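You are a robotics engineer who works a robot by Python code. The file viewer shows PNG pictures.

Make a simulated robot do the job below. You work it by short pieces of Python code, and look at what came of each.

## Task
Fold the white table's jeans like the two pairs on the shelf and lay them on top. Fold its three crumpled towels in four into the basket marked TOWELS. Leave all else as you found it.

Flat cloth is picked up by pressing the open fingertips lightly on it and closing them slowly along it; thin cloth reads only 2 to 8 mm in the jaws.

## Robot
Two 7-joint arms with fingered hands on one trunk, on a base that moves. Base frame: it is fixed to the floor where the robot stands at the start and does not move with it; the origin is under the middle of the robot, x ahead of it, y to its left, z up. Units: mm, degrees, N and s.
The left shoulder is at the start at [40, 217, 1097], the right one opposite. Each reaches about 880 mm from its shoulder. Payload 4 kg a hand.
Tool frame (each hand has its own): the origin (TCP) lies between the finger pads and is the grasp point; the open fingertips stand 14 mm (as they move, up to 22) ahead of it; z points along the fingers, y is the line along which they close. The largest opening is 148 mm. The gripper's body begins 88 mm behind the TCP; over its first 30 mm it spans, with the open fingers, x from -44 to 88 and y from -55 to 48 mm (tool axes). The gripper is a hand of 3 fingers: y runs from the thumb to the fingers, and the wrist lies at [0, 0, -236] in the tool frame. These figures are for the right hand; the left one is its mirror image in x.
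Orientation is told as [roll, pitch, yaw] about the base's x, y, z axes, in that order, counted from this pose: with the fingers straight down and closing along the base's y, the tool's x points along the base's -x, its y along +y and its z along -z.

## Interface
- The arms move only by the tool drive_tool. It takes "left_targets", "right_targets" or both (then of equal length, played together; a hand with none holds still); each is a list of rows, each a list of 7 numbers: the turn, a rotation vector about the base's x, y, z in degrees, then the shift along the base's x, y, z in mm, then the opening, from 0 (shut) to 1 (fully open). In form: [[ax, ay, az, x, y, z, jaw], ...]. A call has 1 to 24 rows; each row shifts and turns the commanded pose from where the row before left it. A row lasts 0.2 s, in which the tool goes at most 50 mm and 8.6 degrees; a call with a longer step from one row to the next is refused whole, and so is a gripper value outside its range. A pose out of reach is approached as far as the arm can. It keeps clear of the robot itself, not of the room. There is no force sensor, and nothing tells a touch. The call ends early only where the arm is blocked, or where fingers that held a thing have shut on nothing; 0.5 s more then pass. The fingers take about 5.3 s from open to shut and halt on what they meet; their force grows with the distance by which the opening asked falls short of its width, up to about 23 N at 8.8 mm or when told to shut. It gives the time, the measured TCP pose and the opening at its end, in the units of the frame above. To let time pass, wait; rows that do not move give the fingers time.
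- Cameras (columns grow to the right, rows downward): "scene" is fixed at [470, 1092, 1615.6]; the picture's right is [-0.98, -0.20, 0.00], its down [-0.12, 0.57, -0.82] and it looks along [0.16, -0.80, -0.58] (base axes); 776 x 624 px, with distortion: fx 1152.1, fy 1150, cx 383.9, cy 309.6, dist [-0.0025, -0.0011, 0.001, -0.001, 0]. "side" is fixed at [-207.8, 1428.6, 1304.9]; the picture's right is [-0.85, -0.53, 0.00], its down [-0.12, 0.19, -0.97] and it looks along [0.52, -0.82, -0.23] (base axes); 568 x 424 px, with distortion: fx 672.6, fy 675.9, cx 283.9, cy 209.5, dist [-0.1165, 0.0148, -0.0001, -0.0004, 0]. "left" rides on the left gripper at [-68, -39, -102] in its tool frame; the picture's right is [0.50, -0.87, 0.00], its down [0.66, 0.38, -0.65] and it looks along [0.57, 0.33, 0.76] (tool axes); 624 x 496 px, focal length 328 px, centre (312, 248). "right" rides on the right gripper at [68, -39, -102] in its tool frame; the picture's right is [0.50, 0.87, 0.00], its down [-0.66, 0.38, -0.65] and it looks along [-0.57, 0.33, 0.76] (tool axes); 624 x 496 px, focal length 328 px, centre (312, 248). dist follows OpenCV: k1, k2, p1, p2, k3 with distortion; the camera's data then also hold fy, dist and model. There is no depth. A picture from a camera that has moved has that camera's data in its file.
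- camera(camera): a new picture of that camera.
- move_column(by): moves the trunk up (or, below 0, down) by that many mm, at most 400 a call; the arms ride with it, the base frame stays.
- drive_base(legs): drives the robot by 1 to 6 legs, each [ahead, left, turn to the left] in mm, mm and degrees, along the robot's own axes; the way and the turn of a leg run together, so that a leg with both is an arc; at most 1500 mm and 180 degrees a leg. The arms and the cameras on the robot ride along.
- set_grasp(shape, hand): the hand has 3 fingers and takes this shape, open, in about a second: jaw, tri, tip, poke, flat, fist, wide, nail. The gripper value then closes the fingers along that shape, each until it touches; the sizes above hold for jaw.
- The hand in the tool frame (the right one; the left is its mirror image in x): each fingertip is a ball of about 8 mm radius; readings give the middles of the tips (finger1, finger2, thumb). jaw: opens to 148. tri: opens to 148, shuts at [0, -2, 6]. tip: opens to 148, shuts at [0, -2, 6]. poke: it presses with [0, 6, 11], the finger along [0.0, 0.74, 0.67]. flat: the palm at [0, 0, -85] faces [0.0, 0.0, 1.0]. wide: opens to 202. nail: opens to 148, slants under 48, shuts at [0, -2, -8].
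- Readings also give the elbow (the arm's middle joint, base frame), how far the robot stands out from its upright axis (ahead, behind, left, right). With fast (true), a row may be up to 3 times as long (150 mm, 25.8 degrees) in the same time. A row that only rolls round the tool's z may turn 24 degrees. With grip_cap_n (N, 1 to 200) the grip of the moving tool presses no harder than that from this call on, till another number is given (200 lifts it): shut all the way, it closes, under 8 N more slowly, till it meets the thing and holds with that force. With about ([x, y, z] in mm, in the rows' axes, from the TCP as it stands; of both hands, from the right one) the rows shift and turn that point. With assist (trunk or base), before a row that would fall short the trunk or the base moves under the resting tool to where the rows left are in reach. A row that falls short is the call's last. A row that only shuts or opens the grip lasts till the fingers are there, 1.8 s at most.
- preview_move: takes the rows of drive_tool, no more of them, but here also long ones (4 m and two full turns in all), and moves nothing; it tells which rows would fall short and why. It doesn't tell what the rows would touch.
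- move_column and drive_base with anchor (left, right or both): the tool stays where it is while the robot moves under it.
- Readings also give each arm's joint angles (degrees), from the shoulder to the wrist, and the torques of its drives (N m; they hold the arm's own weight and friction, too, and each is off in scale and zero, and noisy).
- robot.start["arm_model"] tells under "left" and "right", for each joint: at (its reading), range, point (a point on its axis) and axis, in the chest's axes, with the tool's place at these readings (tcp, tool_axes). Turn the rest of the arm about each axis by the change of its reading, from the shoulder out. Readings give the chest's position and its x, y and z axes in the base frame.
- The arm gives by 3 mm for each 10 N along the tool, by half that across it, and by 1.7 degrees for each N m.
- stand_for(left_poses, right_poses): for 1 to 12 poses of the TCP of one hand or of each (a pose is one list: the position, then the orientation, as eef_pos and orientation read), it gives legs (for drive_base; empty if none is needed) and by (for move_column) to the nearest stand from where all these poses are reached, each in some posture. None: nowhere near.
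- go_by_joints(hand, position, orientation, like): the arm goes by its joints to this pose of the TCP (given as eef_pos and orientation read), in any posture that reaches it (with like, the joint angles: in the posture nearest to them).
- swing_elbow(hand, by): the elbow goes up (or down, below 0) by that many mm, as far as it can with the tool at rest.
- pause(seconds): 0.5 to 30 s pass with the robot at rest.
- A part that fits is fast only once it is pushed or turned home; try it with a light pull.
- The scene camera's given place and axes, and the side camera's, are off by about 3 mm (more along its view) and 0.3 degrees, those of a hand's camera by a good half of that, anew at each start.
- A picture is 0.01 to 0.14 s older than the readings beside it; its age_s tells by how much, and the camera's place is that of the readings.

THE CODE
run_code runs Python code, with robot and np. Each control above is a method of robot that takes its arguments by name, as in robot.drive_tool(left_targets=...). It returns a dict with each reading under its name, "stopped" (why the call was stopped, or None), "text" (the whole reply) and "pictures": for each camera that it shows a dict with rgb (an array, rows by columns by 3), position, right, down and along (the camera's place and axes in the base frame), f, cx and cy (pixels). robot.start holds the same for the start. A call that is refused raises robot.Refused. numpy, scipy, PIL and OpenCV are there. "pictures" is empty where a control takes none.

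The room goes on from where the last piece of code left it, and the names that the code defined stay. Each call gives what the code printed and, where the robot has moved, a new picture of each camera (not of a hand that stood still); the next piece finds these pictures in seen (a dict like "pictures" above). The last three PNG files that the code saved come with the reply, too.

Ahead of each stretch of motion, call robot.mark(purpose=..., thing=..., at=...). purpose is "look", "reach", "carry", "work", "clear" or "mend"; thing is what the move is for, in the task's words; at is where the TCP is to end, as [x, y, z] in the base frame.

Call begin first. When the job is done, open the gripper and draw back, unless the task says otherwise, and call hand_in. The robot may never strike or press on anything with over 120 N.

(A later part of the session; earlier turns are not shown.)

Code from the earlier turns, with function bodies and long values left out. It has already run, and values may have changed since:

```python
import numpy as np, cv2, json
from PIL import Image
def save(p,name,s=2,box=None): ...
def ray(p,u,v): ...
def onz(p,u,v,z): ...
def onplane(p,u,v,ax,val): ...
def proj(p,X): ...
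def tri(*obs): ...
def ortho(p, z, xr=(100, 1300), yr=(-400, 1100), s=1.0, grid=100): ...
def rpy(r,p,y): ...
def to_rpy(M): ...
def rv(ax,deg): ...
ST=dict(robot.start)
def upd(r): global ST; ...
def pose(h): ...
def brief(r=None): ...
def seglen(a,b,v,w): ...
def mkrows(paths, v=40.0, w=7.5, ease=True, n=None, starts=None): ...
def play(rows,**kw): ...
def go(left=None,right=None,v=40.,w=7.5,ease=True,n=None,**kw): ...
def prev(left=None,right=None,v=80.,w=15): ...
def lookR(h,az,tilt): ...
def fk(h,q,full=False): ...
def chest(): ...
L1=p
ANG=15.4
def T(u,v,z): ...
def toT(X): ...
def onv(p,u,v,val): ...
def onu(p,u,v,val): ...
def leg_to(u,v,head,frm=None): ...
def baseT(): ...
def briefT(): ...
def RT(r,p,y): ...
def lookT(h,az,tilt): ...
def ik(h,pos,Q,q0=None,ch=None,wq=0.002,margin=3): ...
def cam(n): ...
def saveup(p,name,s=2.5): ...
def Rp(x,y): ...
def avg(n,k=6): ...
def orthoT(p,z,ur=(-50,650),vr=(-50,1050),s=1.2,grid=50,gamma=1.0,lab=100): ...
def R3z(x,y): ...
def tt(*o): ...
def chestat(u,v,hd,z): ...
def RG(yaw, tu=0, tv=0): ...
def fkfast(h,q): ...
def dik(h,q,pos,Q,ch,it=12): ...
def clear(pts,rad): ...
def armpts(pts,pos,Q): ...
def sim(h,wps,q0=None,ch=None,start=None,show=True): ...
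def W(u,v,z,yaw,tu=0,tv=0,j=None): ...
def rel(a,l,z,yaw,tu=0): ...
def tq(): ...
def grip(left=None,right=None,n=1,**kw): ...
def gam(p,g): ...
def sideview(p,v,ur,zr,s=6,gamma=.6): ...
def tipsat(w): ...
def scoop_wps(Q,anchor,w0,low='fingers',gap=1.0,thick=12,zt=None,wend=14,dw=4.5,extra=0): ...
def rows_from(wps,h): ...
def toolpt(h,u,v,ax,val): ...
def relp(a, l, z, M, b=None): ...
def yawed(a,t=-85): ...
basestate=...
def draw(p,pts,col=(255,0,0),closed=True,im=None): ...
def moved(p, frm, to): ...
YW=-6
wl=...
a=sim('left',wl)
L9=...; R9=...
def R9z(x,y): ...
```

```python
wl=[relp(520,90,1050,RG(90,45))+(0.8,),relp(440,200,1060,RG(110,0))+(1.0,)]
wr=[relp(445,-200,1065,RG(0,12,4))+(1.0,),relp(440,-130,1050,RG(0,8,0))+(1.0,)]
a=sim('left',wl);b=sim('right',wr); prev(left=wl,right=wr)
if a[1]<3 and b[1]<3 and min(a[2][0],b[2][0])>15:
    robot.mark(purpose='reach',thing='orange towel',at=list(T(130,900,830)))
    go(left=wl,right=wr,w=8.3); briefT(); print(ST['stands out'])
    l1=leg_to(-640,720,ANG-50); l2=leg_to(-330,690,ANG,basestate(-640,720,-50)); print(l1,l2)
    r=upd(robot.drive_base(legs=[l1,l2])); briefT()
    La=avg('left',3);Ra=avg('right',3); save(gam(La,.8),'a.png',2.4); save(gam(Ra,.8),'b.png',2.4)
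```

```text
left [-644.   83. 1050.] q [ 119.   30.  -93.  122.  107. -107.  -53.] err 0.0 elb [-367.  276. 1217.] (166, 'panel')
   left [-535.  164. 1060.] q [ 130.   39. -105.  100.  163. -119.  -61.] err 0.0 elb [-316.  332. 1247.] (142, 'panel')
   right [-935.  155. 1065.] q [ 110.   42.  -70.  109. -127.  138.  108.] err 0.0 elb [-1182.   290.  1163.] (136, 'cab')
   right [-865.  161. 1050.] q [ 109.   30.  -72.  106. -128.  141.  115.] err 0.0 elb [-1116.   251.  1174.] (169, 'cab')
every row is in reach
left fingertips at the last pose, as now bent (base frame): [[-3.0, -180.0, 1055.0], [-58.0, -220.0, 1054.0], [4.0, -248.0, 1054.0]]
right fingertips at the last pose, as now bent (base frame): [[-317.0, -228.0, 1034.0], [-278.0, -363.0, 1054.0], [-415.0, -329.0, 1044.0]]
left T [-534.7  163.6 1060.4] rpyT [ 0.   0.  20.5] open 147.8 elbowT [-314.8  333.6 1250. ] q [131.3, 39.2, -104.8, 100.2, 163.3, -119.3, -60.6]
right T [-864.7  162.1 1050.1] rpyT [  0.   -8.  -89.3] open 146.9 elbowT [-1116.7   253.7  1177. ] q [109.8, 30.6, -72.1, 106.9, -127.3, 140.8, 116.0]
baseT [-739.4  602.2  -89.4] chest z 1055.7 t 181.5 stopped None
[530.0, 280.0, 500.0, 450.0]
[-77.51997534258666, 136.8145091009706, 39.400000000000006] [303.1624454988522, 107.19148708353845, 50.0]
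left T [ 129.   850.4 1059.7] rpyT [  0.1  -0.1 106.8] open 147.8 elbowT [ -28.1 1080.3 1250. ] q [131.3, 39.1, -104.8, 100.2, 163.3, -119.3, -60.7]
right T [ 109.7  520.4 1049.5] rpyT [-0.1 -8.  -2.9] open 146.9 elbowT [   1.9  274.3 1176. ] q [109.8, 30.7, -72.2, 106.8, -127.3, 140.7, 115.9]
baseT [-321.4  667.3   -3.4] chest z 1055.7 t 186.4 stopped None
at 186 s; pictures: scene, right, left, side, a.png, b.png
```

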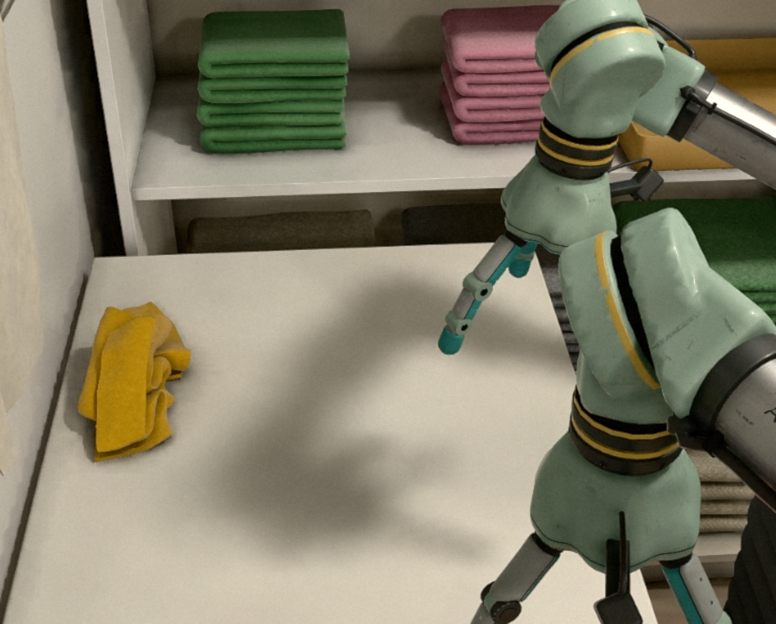

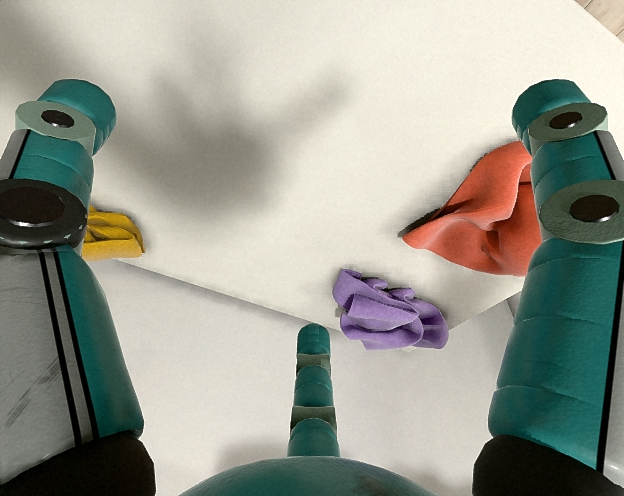

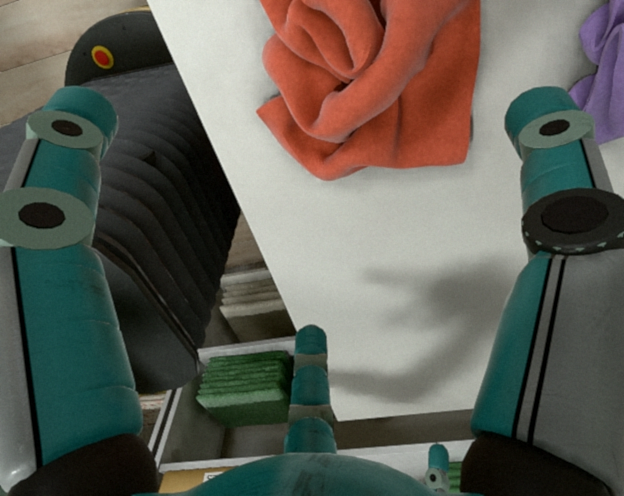

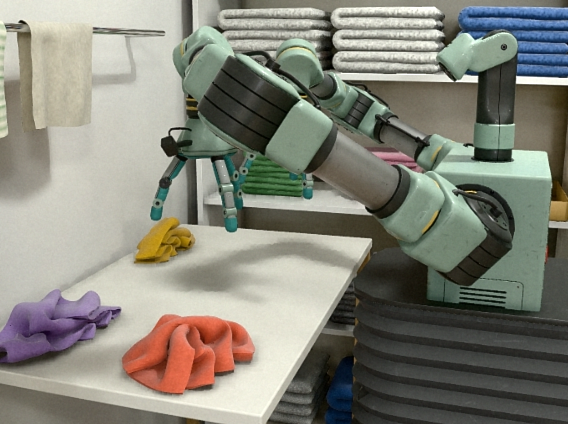

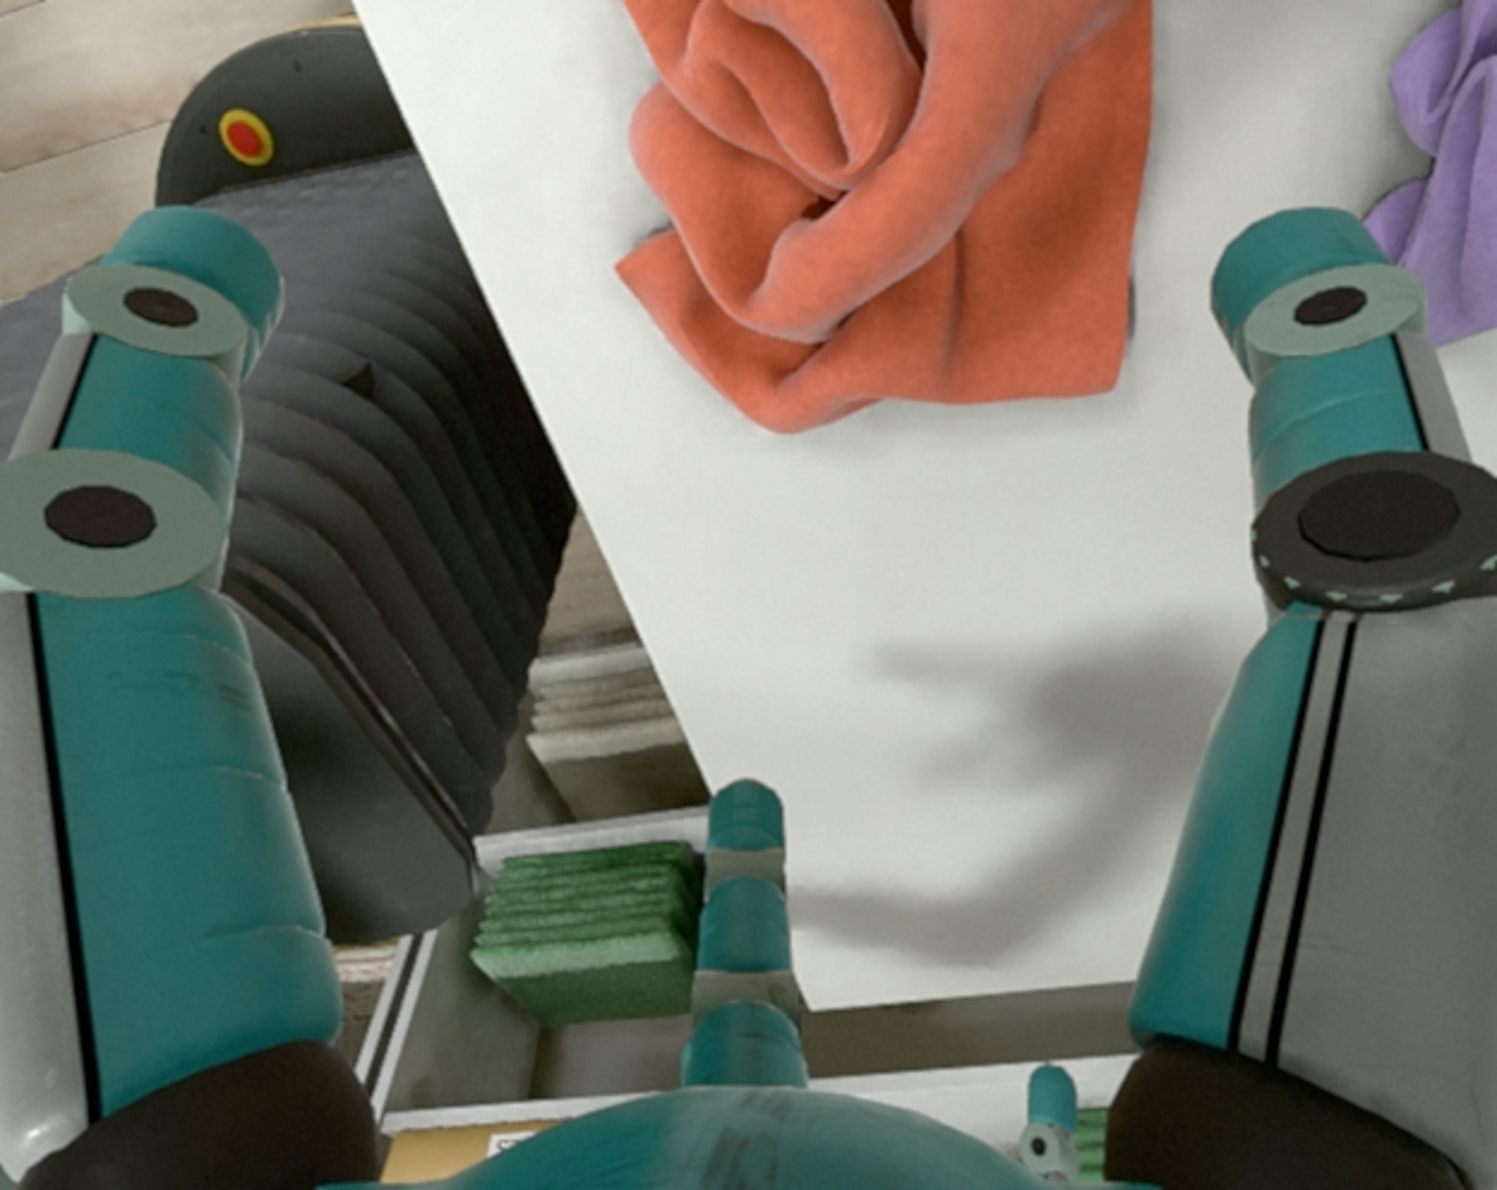

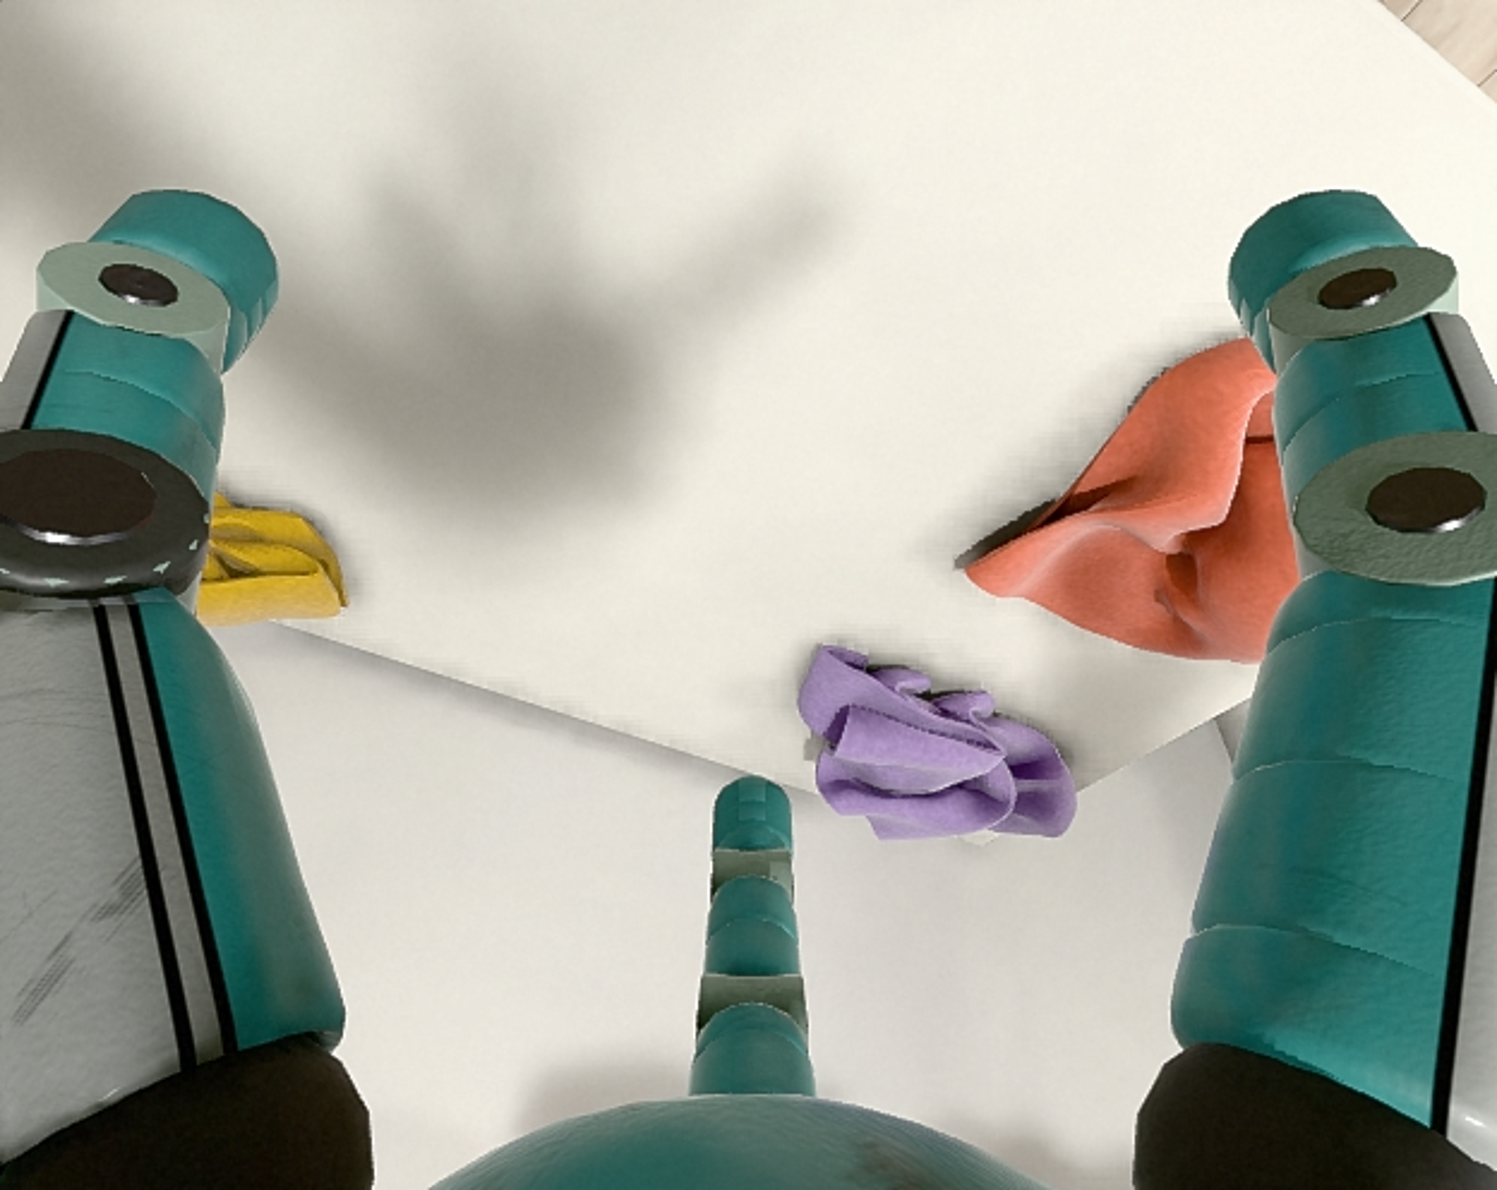

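```python
Da=avg('side',8)
save(gam(Da,.9),'a.png',10,(110,300,265,405))
Image.fromarray(orthoT(La,810,(30,330),(680,1000),4,grid=25,lab=50,gamma=.8)).save('b.png')
Image.fromarray(np.hstack([np.array(Image.fromarray(L1['rgb']).crop((0,0,240,90)).resize((1440,540),Image.BICUBIC))])).save('c.png')
```

```text
at 186 s; pictures: a.png, b.png, c.png
```

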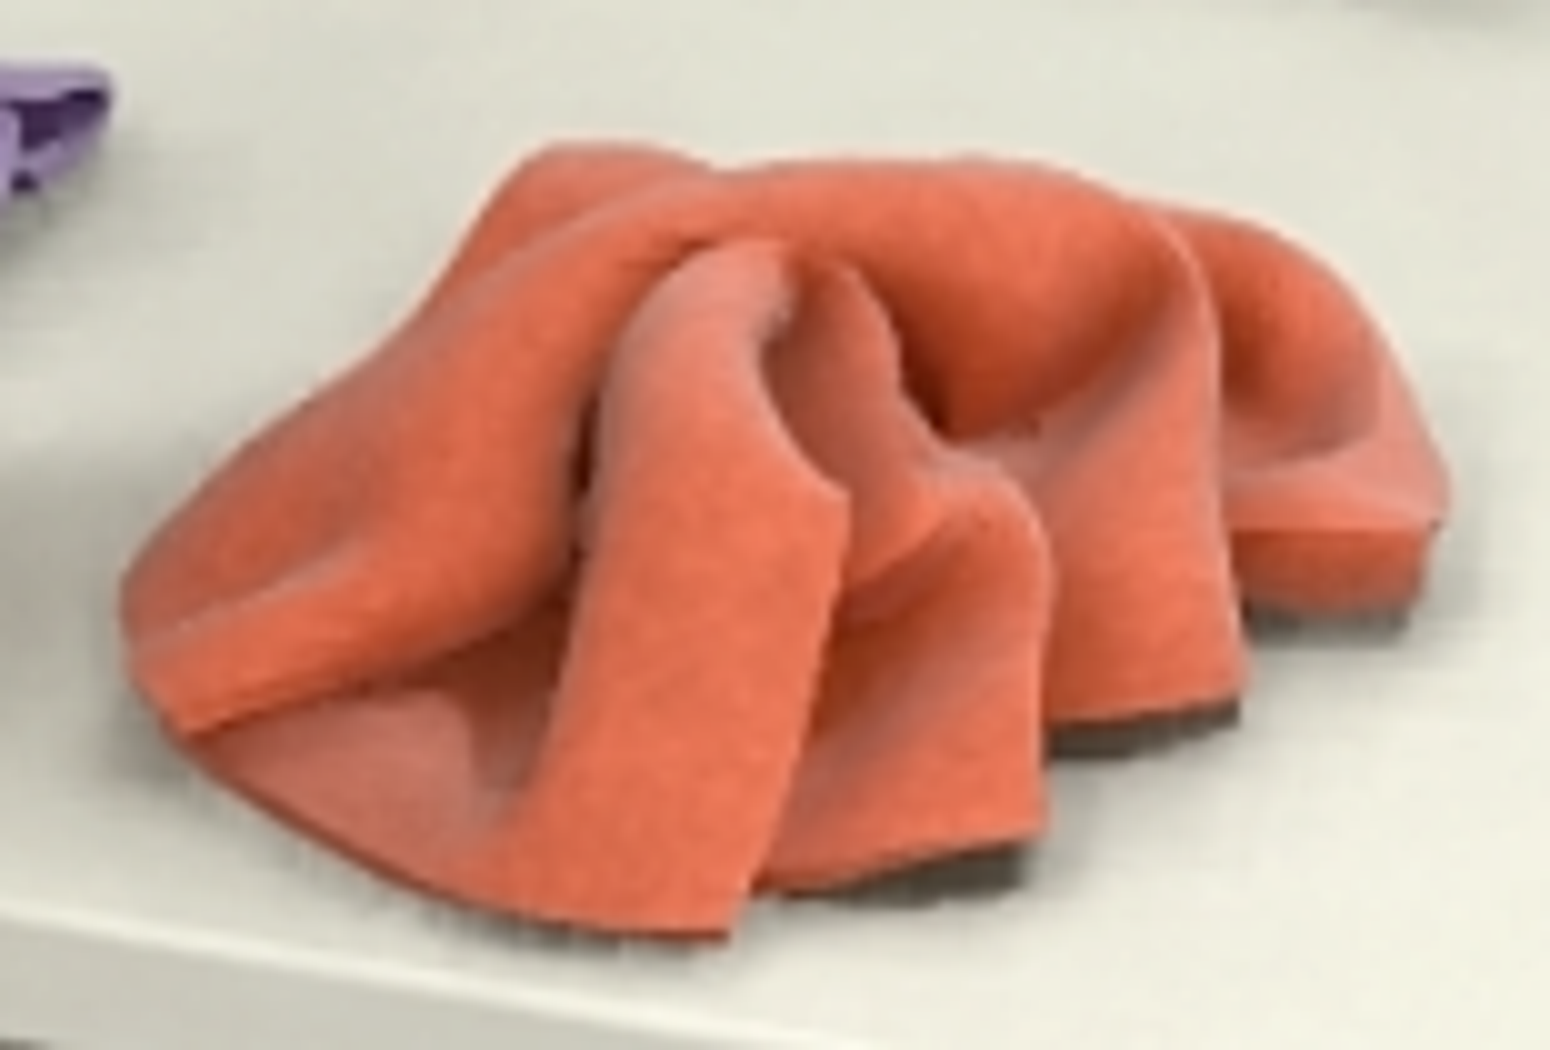

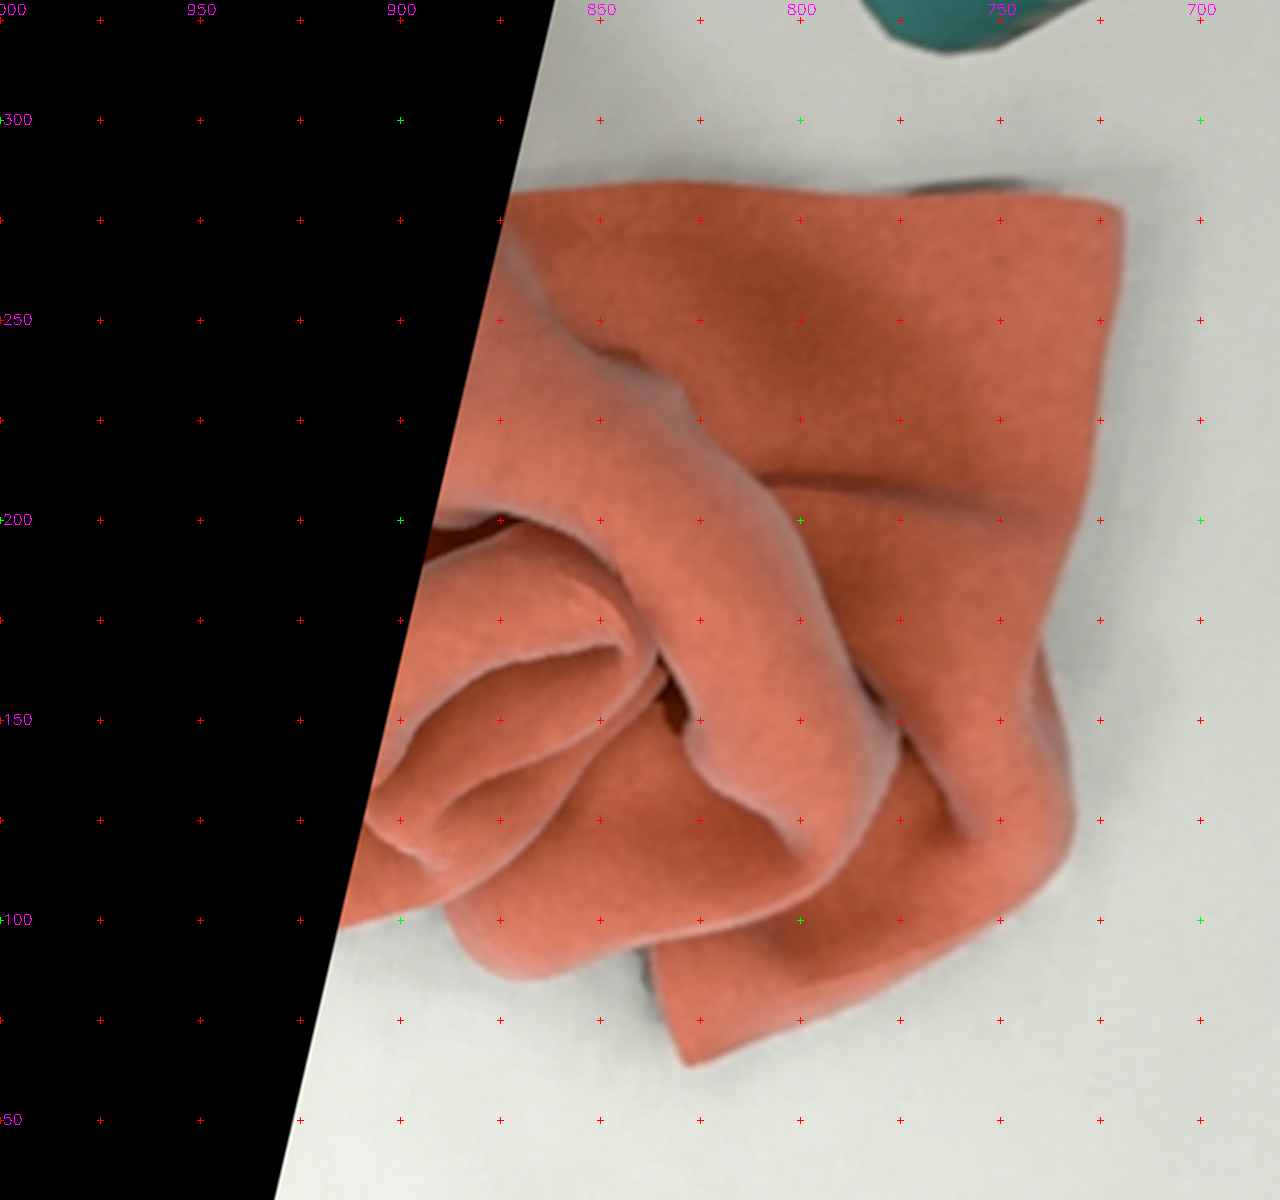

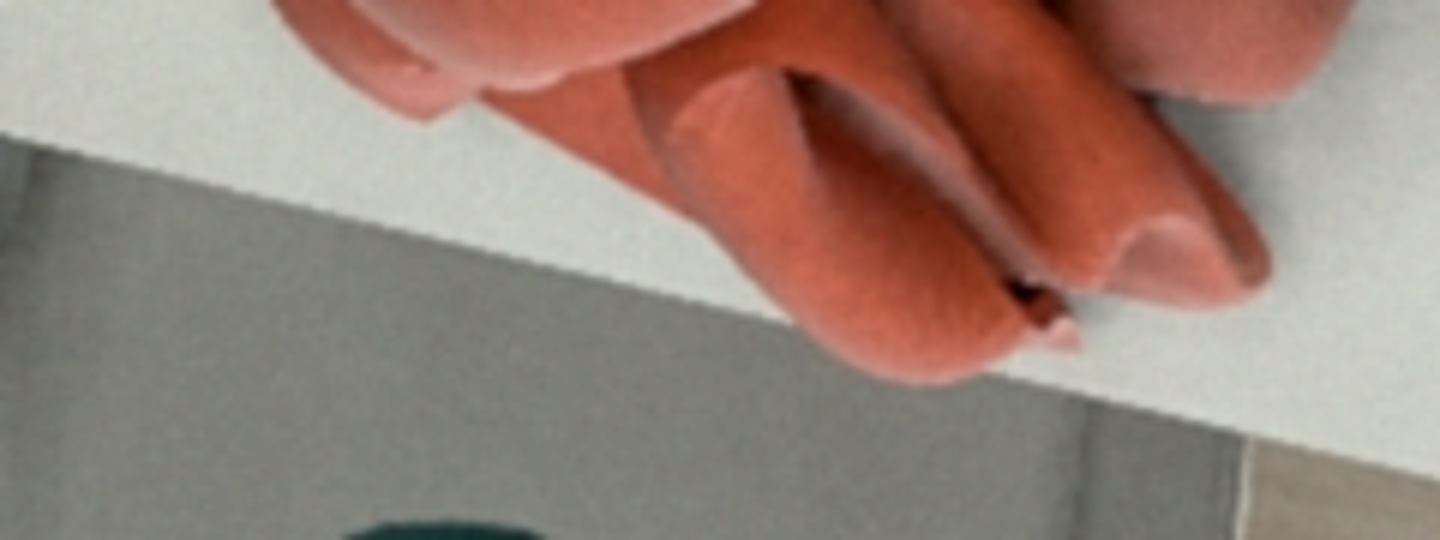

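```python
wl=[W(150,940,1000,105,8,-5,j=0.7),W(160,975,950,100,12,-10,j=0.7)]
a=sim('left',wl+[W(150,945,830,100,12,-10)]); prev(left=wl)
if a[1]<3 and a[2][0]>15:
    go(left=wl); briefT()
    Lb=avg('left',3); save(gam(Lb,.8),'a.png',2.4)
    Image.fromarray(orthoT(Lb,815,(30,330),(720,1020),4,grid=25,lab=50,gamma=.8)).save('b.png')
```

```text
left [ 150.  940. 1000.] q [ 121.   57.  -98.  108.  145. -114.  -73.] err 0.0 elb [ -61. 1165. 1166.] (274, 'table')
   left [160. 975. 950.] q [ 110.   67.  -93.  111.  134. -104.  -89.] err 0.0 elb [ -90. 1199. 1114.] (222, 'table')
   left [150. 945. 830.] q [ 94.  67. -95. 119. 112. -87. -88.] err 0.0 elb [ -80. 1198. 1066.] (102, 'table')
every row is in reach
left fingertips at the last pose, as now bent (base frame): [[371.0, 794.0, 923.0], [429.0, 668.0, 952.0], [508.0, 785.0, 959.0]]
left T [158.9 974.7 951. ] rpyT [-10.4  11.9  99.1] open 101.1 elbowT [ -92.5 1200.7 1114. ] q [110.0, 67.1, -91.8, 112.0, 133.8, -105.0, -87.5]
right T [ 109.3  520.9 1049.8] rpyT [-0.1 -8.  -2.9] open 146.9 elbowT [   1.9  274.3 1176. ] q [109.7, 30.7, -72.2, 106.7, -127.3, 140.7, 115.8]
baseT [-321.3  667.3   -3.4] chest z 1055.7 t 188.8 stopped None
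at 189 s; pictures: scene, left, side, a.png, b.png
```

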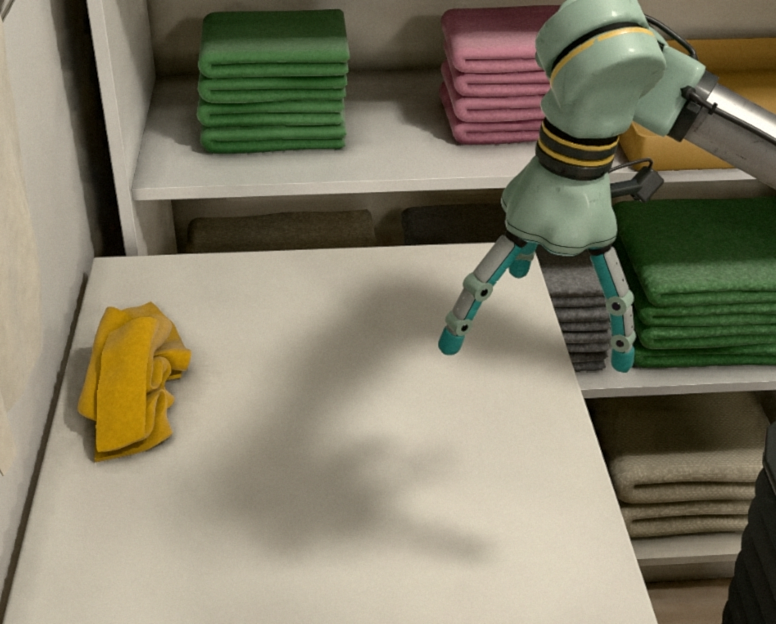

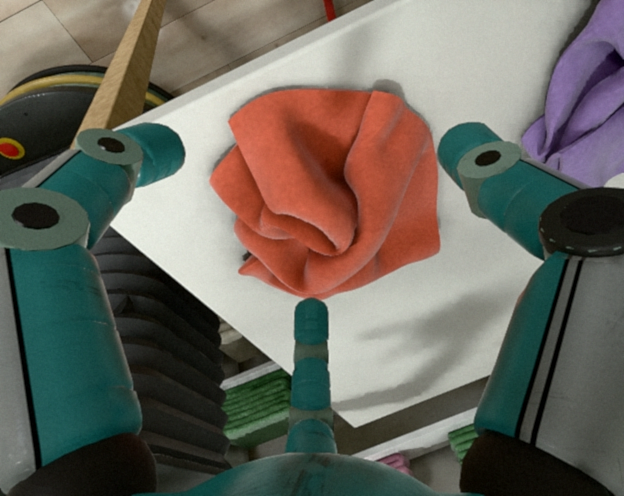

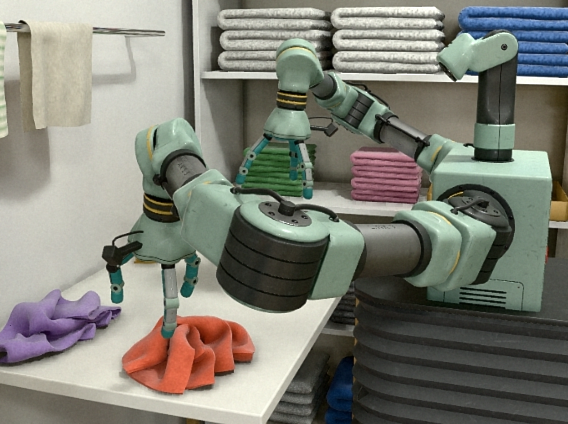

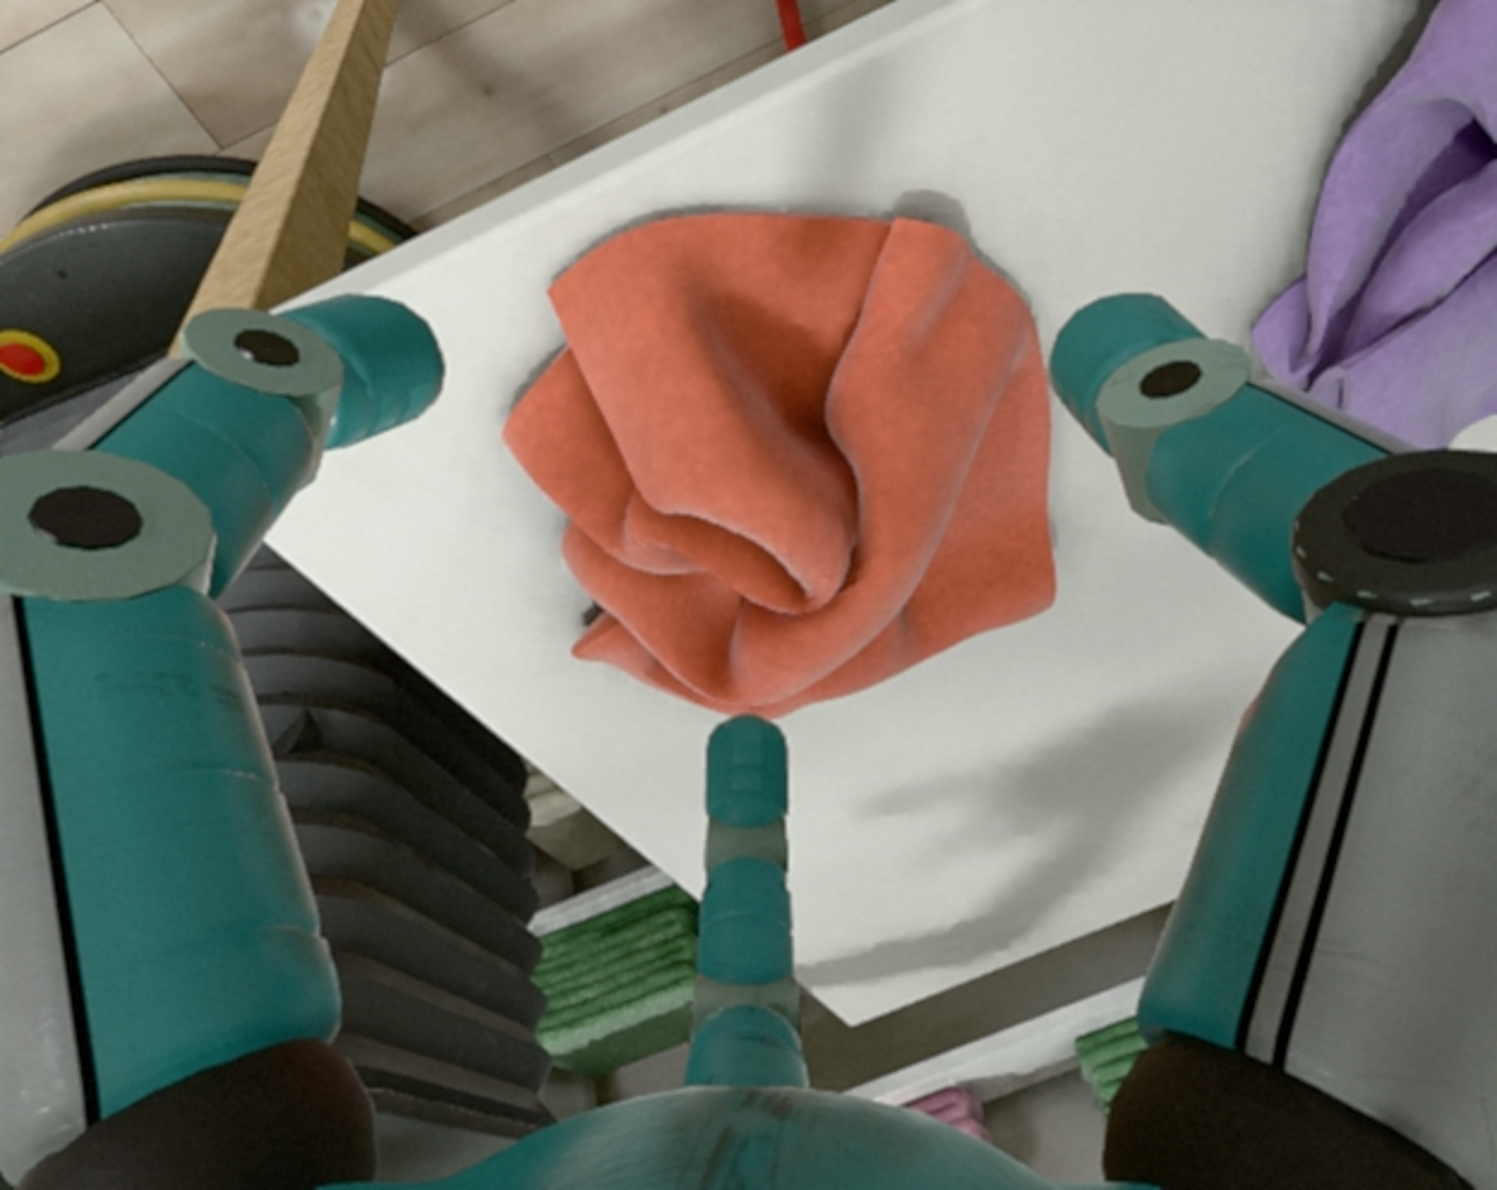

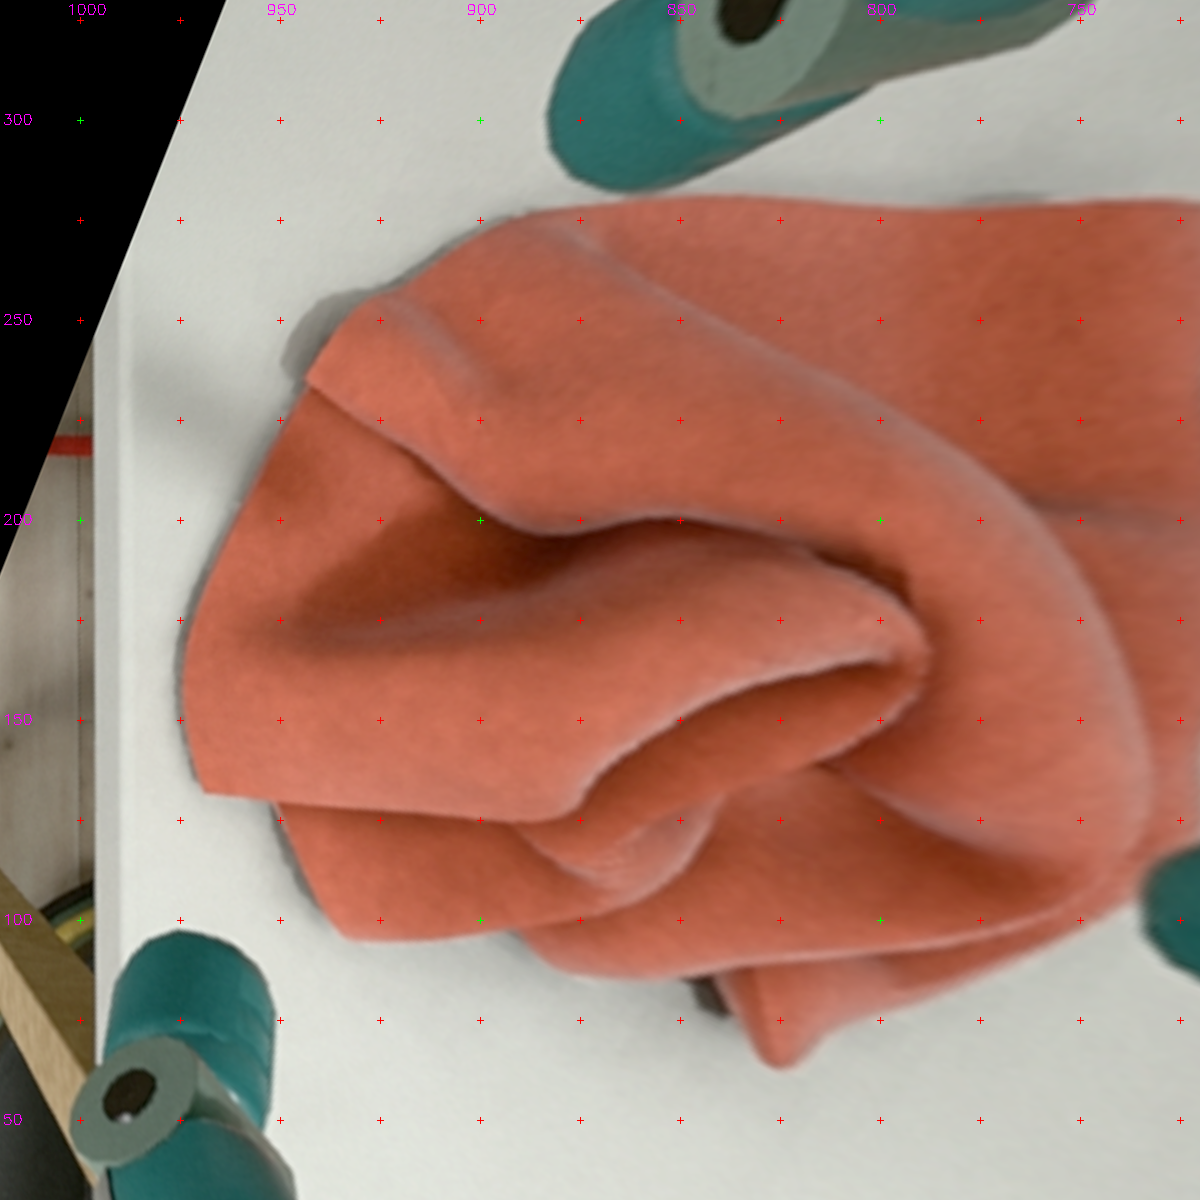

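```python
import inspect
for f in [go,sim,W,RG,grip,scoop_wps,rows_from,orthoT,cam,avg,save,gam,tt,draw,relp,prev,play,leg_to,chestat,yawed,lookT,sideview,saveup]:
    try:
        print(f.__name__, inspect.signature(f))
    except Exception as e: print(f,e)
briefT()
ps=avg('scene',3); pd=avg('side',3); pl=avg('left',3); pr=avg('right',2)
save(pd,'a',2); save(pl,'b',2); save(ps,'c',1.5)
```

```text
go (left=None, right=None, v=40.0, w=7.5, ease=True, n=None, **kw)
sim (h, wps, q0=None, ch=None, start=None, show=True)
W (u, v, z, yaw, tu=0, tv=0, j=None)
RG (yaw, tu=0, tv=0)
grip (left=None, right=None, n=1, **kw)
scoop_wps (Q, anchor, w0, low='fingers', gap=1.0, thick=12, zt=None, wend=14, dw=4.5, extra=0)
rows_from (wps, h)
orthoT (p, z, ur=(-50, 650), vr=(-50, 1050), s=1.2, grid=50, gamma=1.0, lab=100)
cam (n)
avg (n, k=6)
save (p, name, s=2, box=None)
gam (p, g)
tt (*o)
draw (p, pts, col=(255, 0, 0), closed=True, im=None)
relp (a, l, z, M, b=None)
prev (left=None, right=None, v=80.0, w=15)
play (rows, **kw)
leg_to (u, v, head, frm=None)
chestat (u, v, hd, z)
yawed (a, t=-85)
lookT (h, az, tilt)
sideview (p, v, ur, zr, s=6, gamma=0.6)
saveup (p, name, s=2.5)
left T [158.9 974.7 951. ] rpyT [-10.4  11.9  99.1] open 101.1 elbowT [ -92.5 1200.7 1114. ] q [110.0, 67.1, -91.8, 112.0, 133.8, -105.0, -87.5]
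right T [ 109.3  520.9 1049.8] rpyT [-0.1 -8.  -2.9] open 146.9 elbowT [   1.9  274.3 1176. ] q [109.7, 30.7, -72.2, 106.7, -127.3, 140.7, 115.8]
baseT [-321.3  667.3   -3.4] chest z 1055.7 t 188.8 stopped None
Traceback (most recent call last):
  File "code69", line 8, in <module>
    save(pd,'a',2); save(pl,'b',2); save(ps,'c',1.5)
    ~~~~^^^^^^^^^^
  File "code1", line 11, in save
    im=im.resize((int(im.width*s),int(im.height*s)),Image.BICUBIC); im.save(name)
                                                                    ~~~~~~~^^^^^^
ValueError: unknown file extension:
at 189 s; pictures: none, as the robot has not moved
```

```python
save(pd,'a.png',2); save(pl,'b.png',2); save(ps,'c.png',1.5)
import __main__
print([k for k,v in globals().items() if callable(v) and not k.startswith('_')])
```

```text
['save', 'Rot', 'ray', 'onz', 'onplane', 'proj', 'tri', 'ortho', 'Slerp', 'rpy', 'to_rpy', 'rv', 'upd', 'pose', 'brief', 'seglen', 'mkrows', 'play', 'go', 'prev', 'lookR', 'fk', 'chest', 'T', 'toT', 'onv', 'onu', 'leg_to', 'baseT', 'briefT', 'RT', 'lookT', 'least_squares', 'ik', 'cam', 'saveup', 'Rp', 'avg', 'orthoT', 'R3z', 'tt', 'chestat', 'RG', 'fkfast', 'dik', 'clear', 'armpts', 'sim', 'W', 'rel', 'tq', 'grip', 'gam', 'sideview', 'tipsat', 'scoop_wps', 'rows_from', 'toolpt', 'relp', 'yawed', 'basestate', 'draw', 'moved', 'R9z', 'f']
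at 189 s; pictures: a.png, b.png, c.png
```

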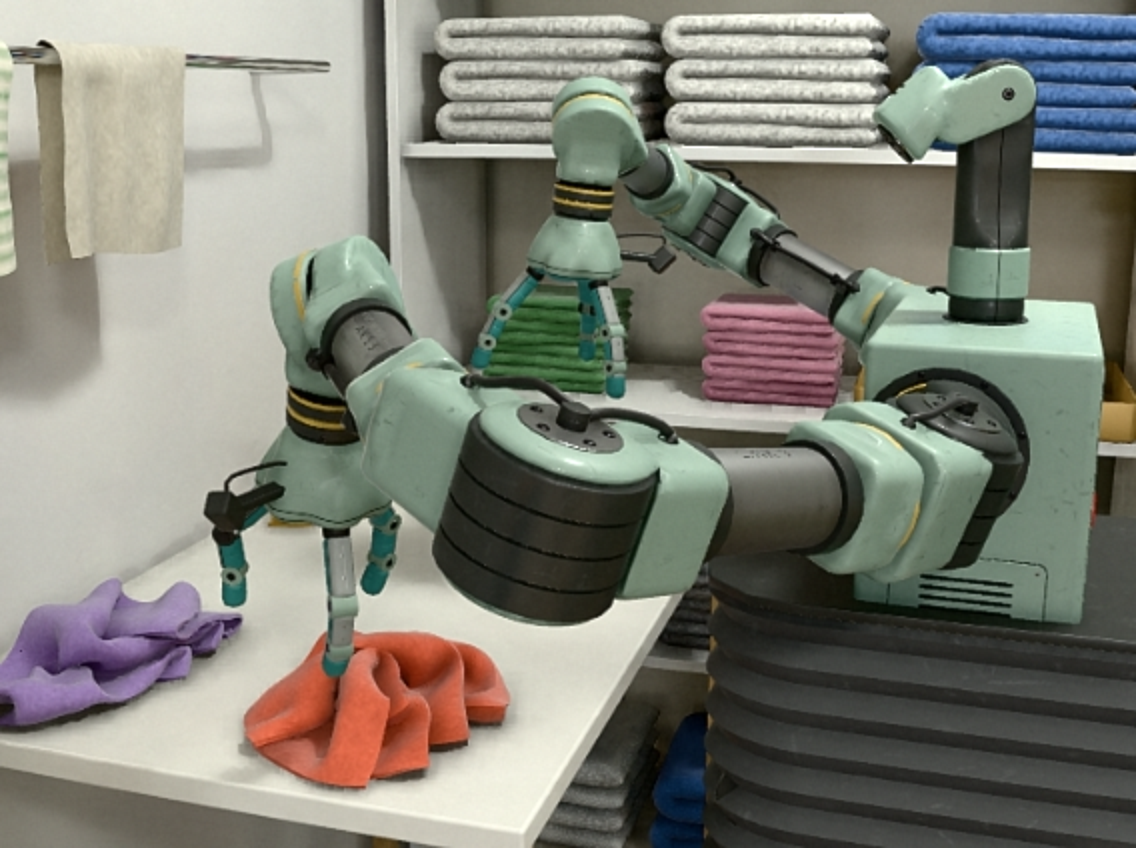

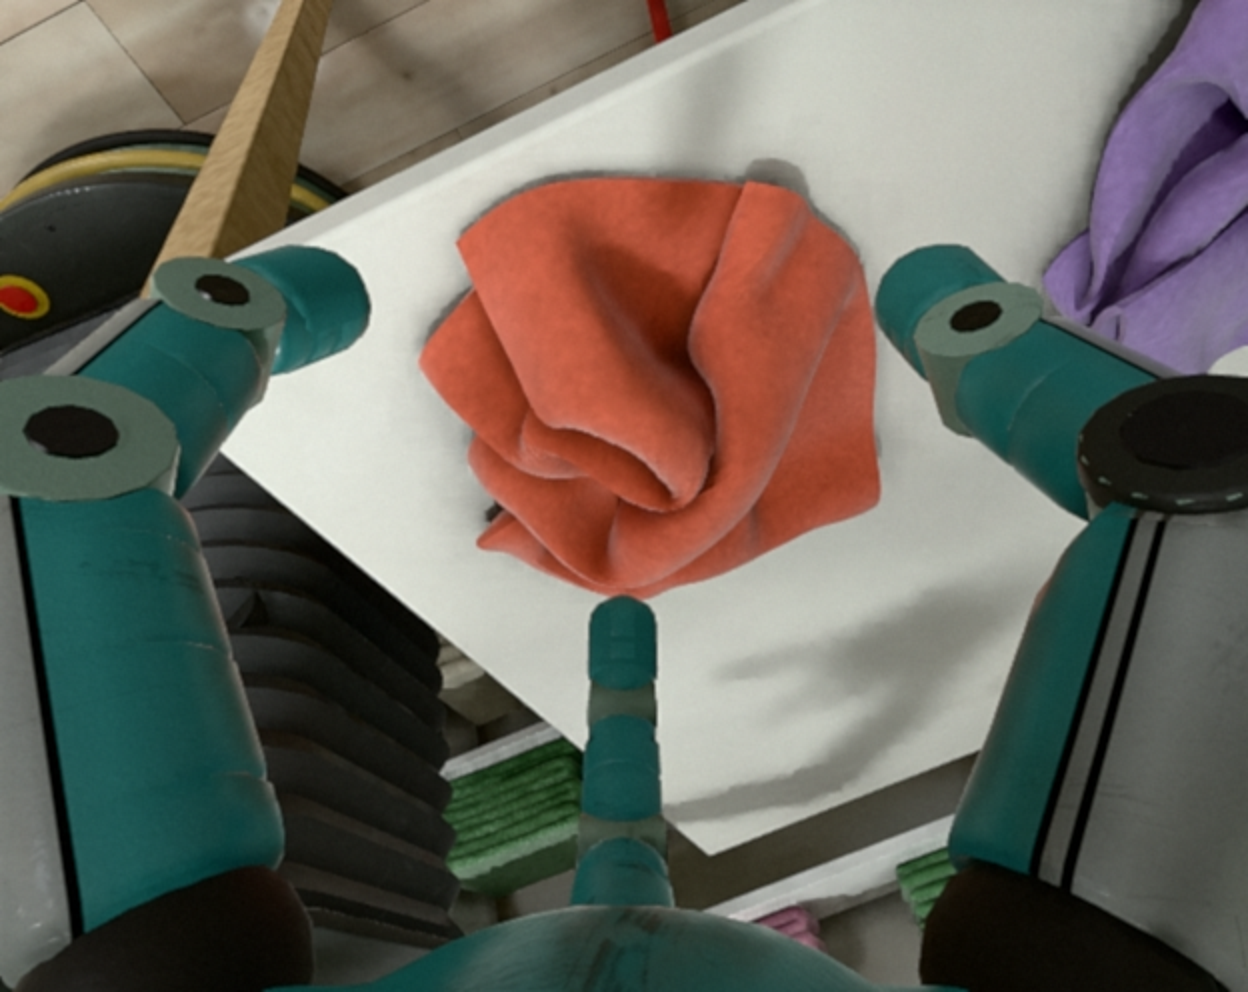

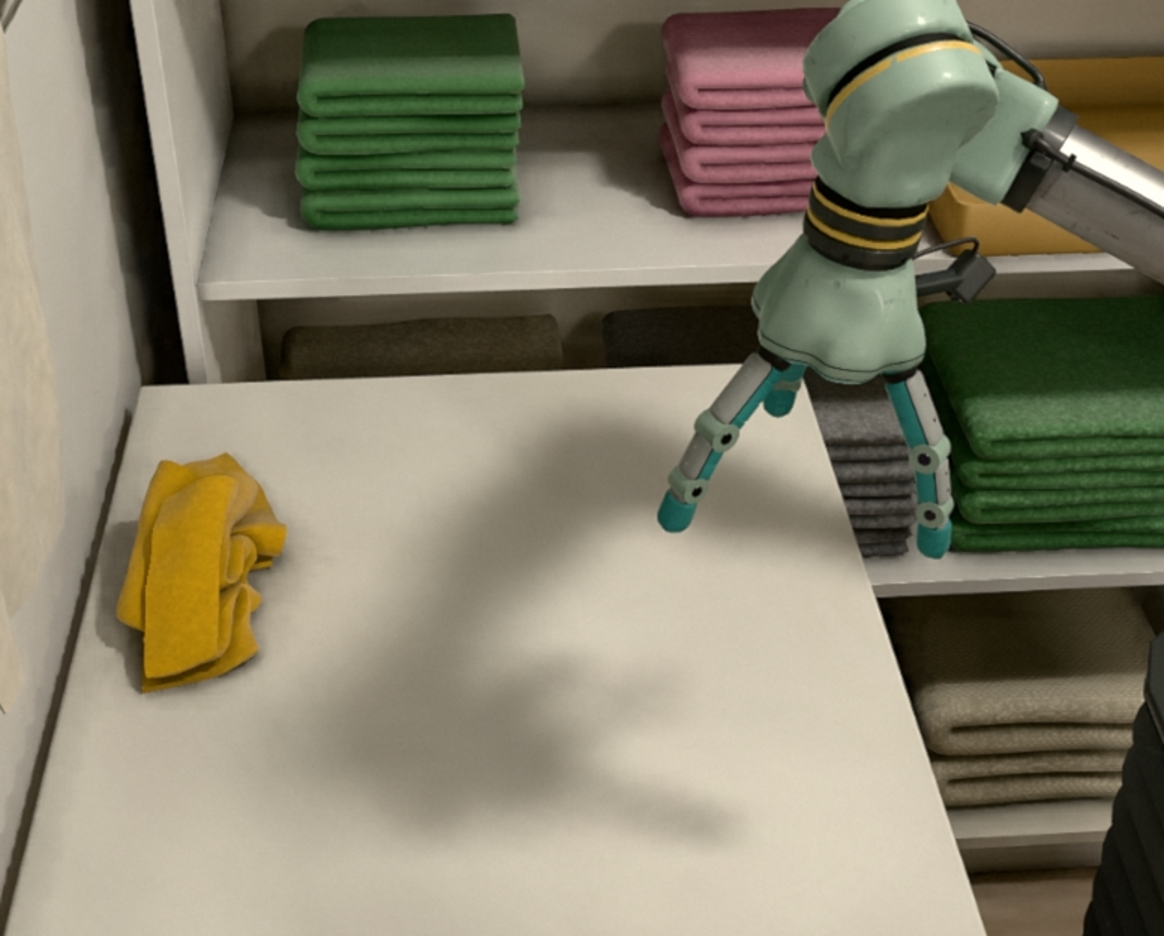

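```python
pl=avg('left',8); pd=avg('side',8)
save(gam(pl,0.8),'a.png',4.5,(190,70,460,320))
save(gam(pd,0.8),'b.png',7,(105,295,275,410))
im=orthoT(pl,810,(0,350),(680,1020),3,50); 
try:
    im.save('c.png')
except Exception as e: print(type(im),e)
```

```text
<class 'numpy.ndarray'> 'numpy.ndarray' object has no attribute 'save'
at 189 s; pictures: a.png, b.png
```

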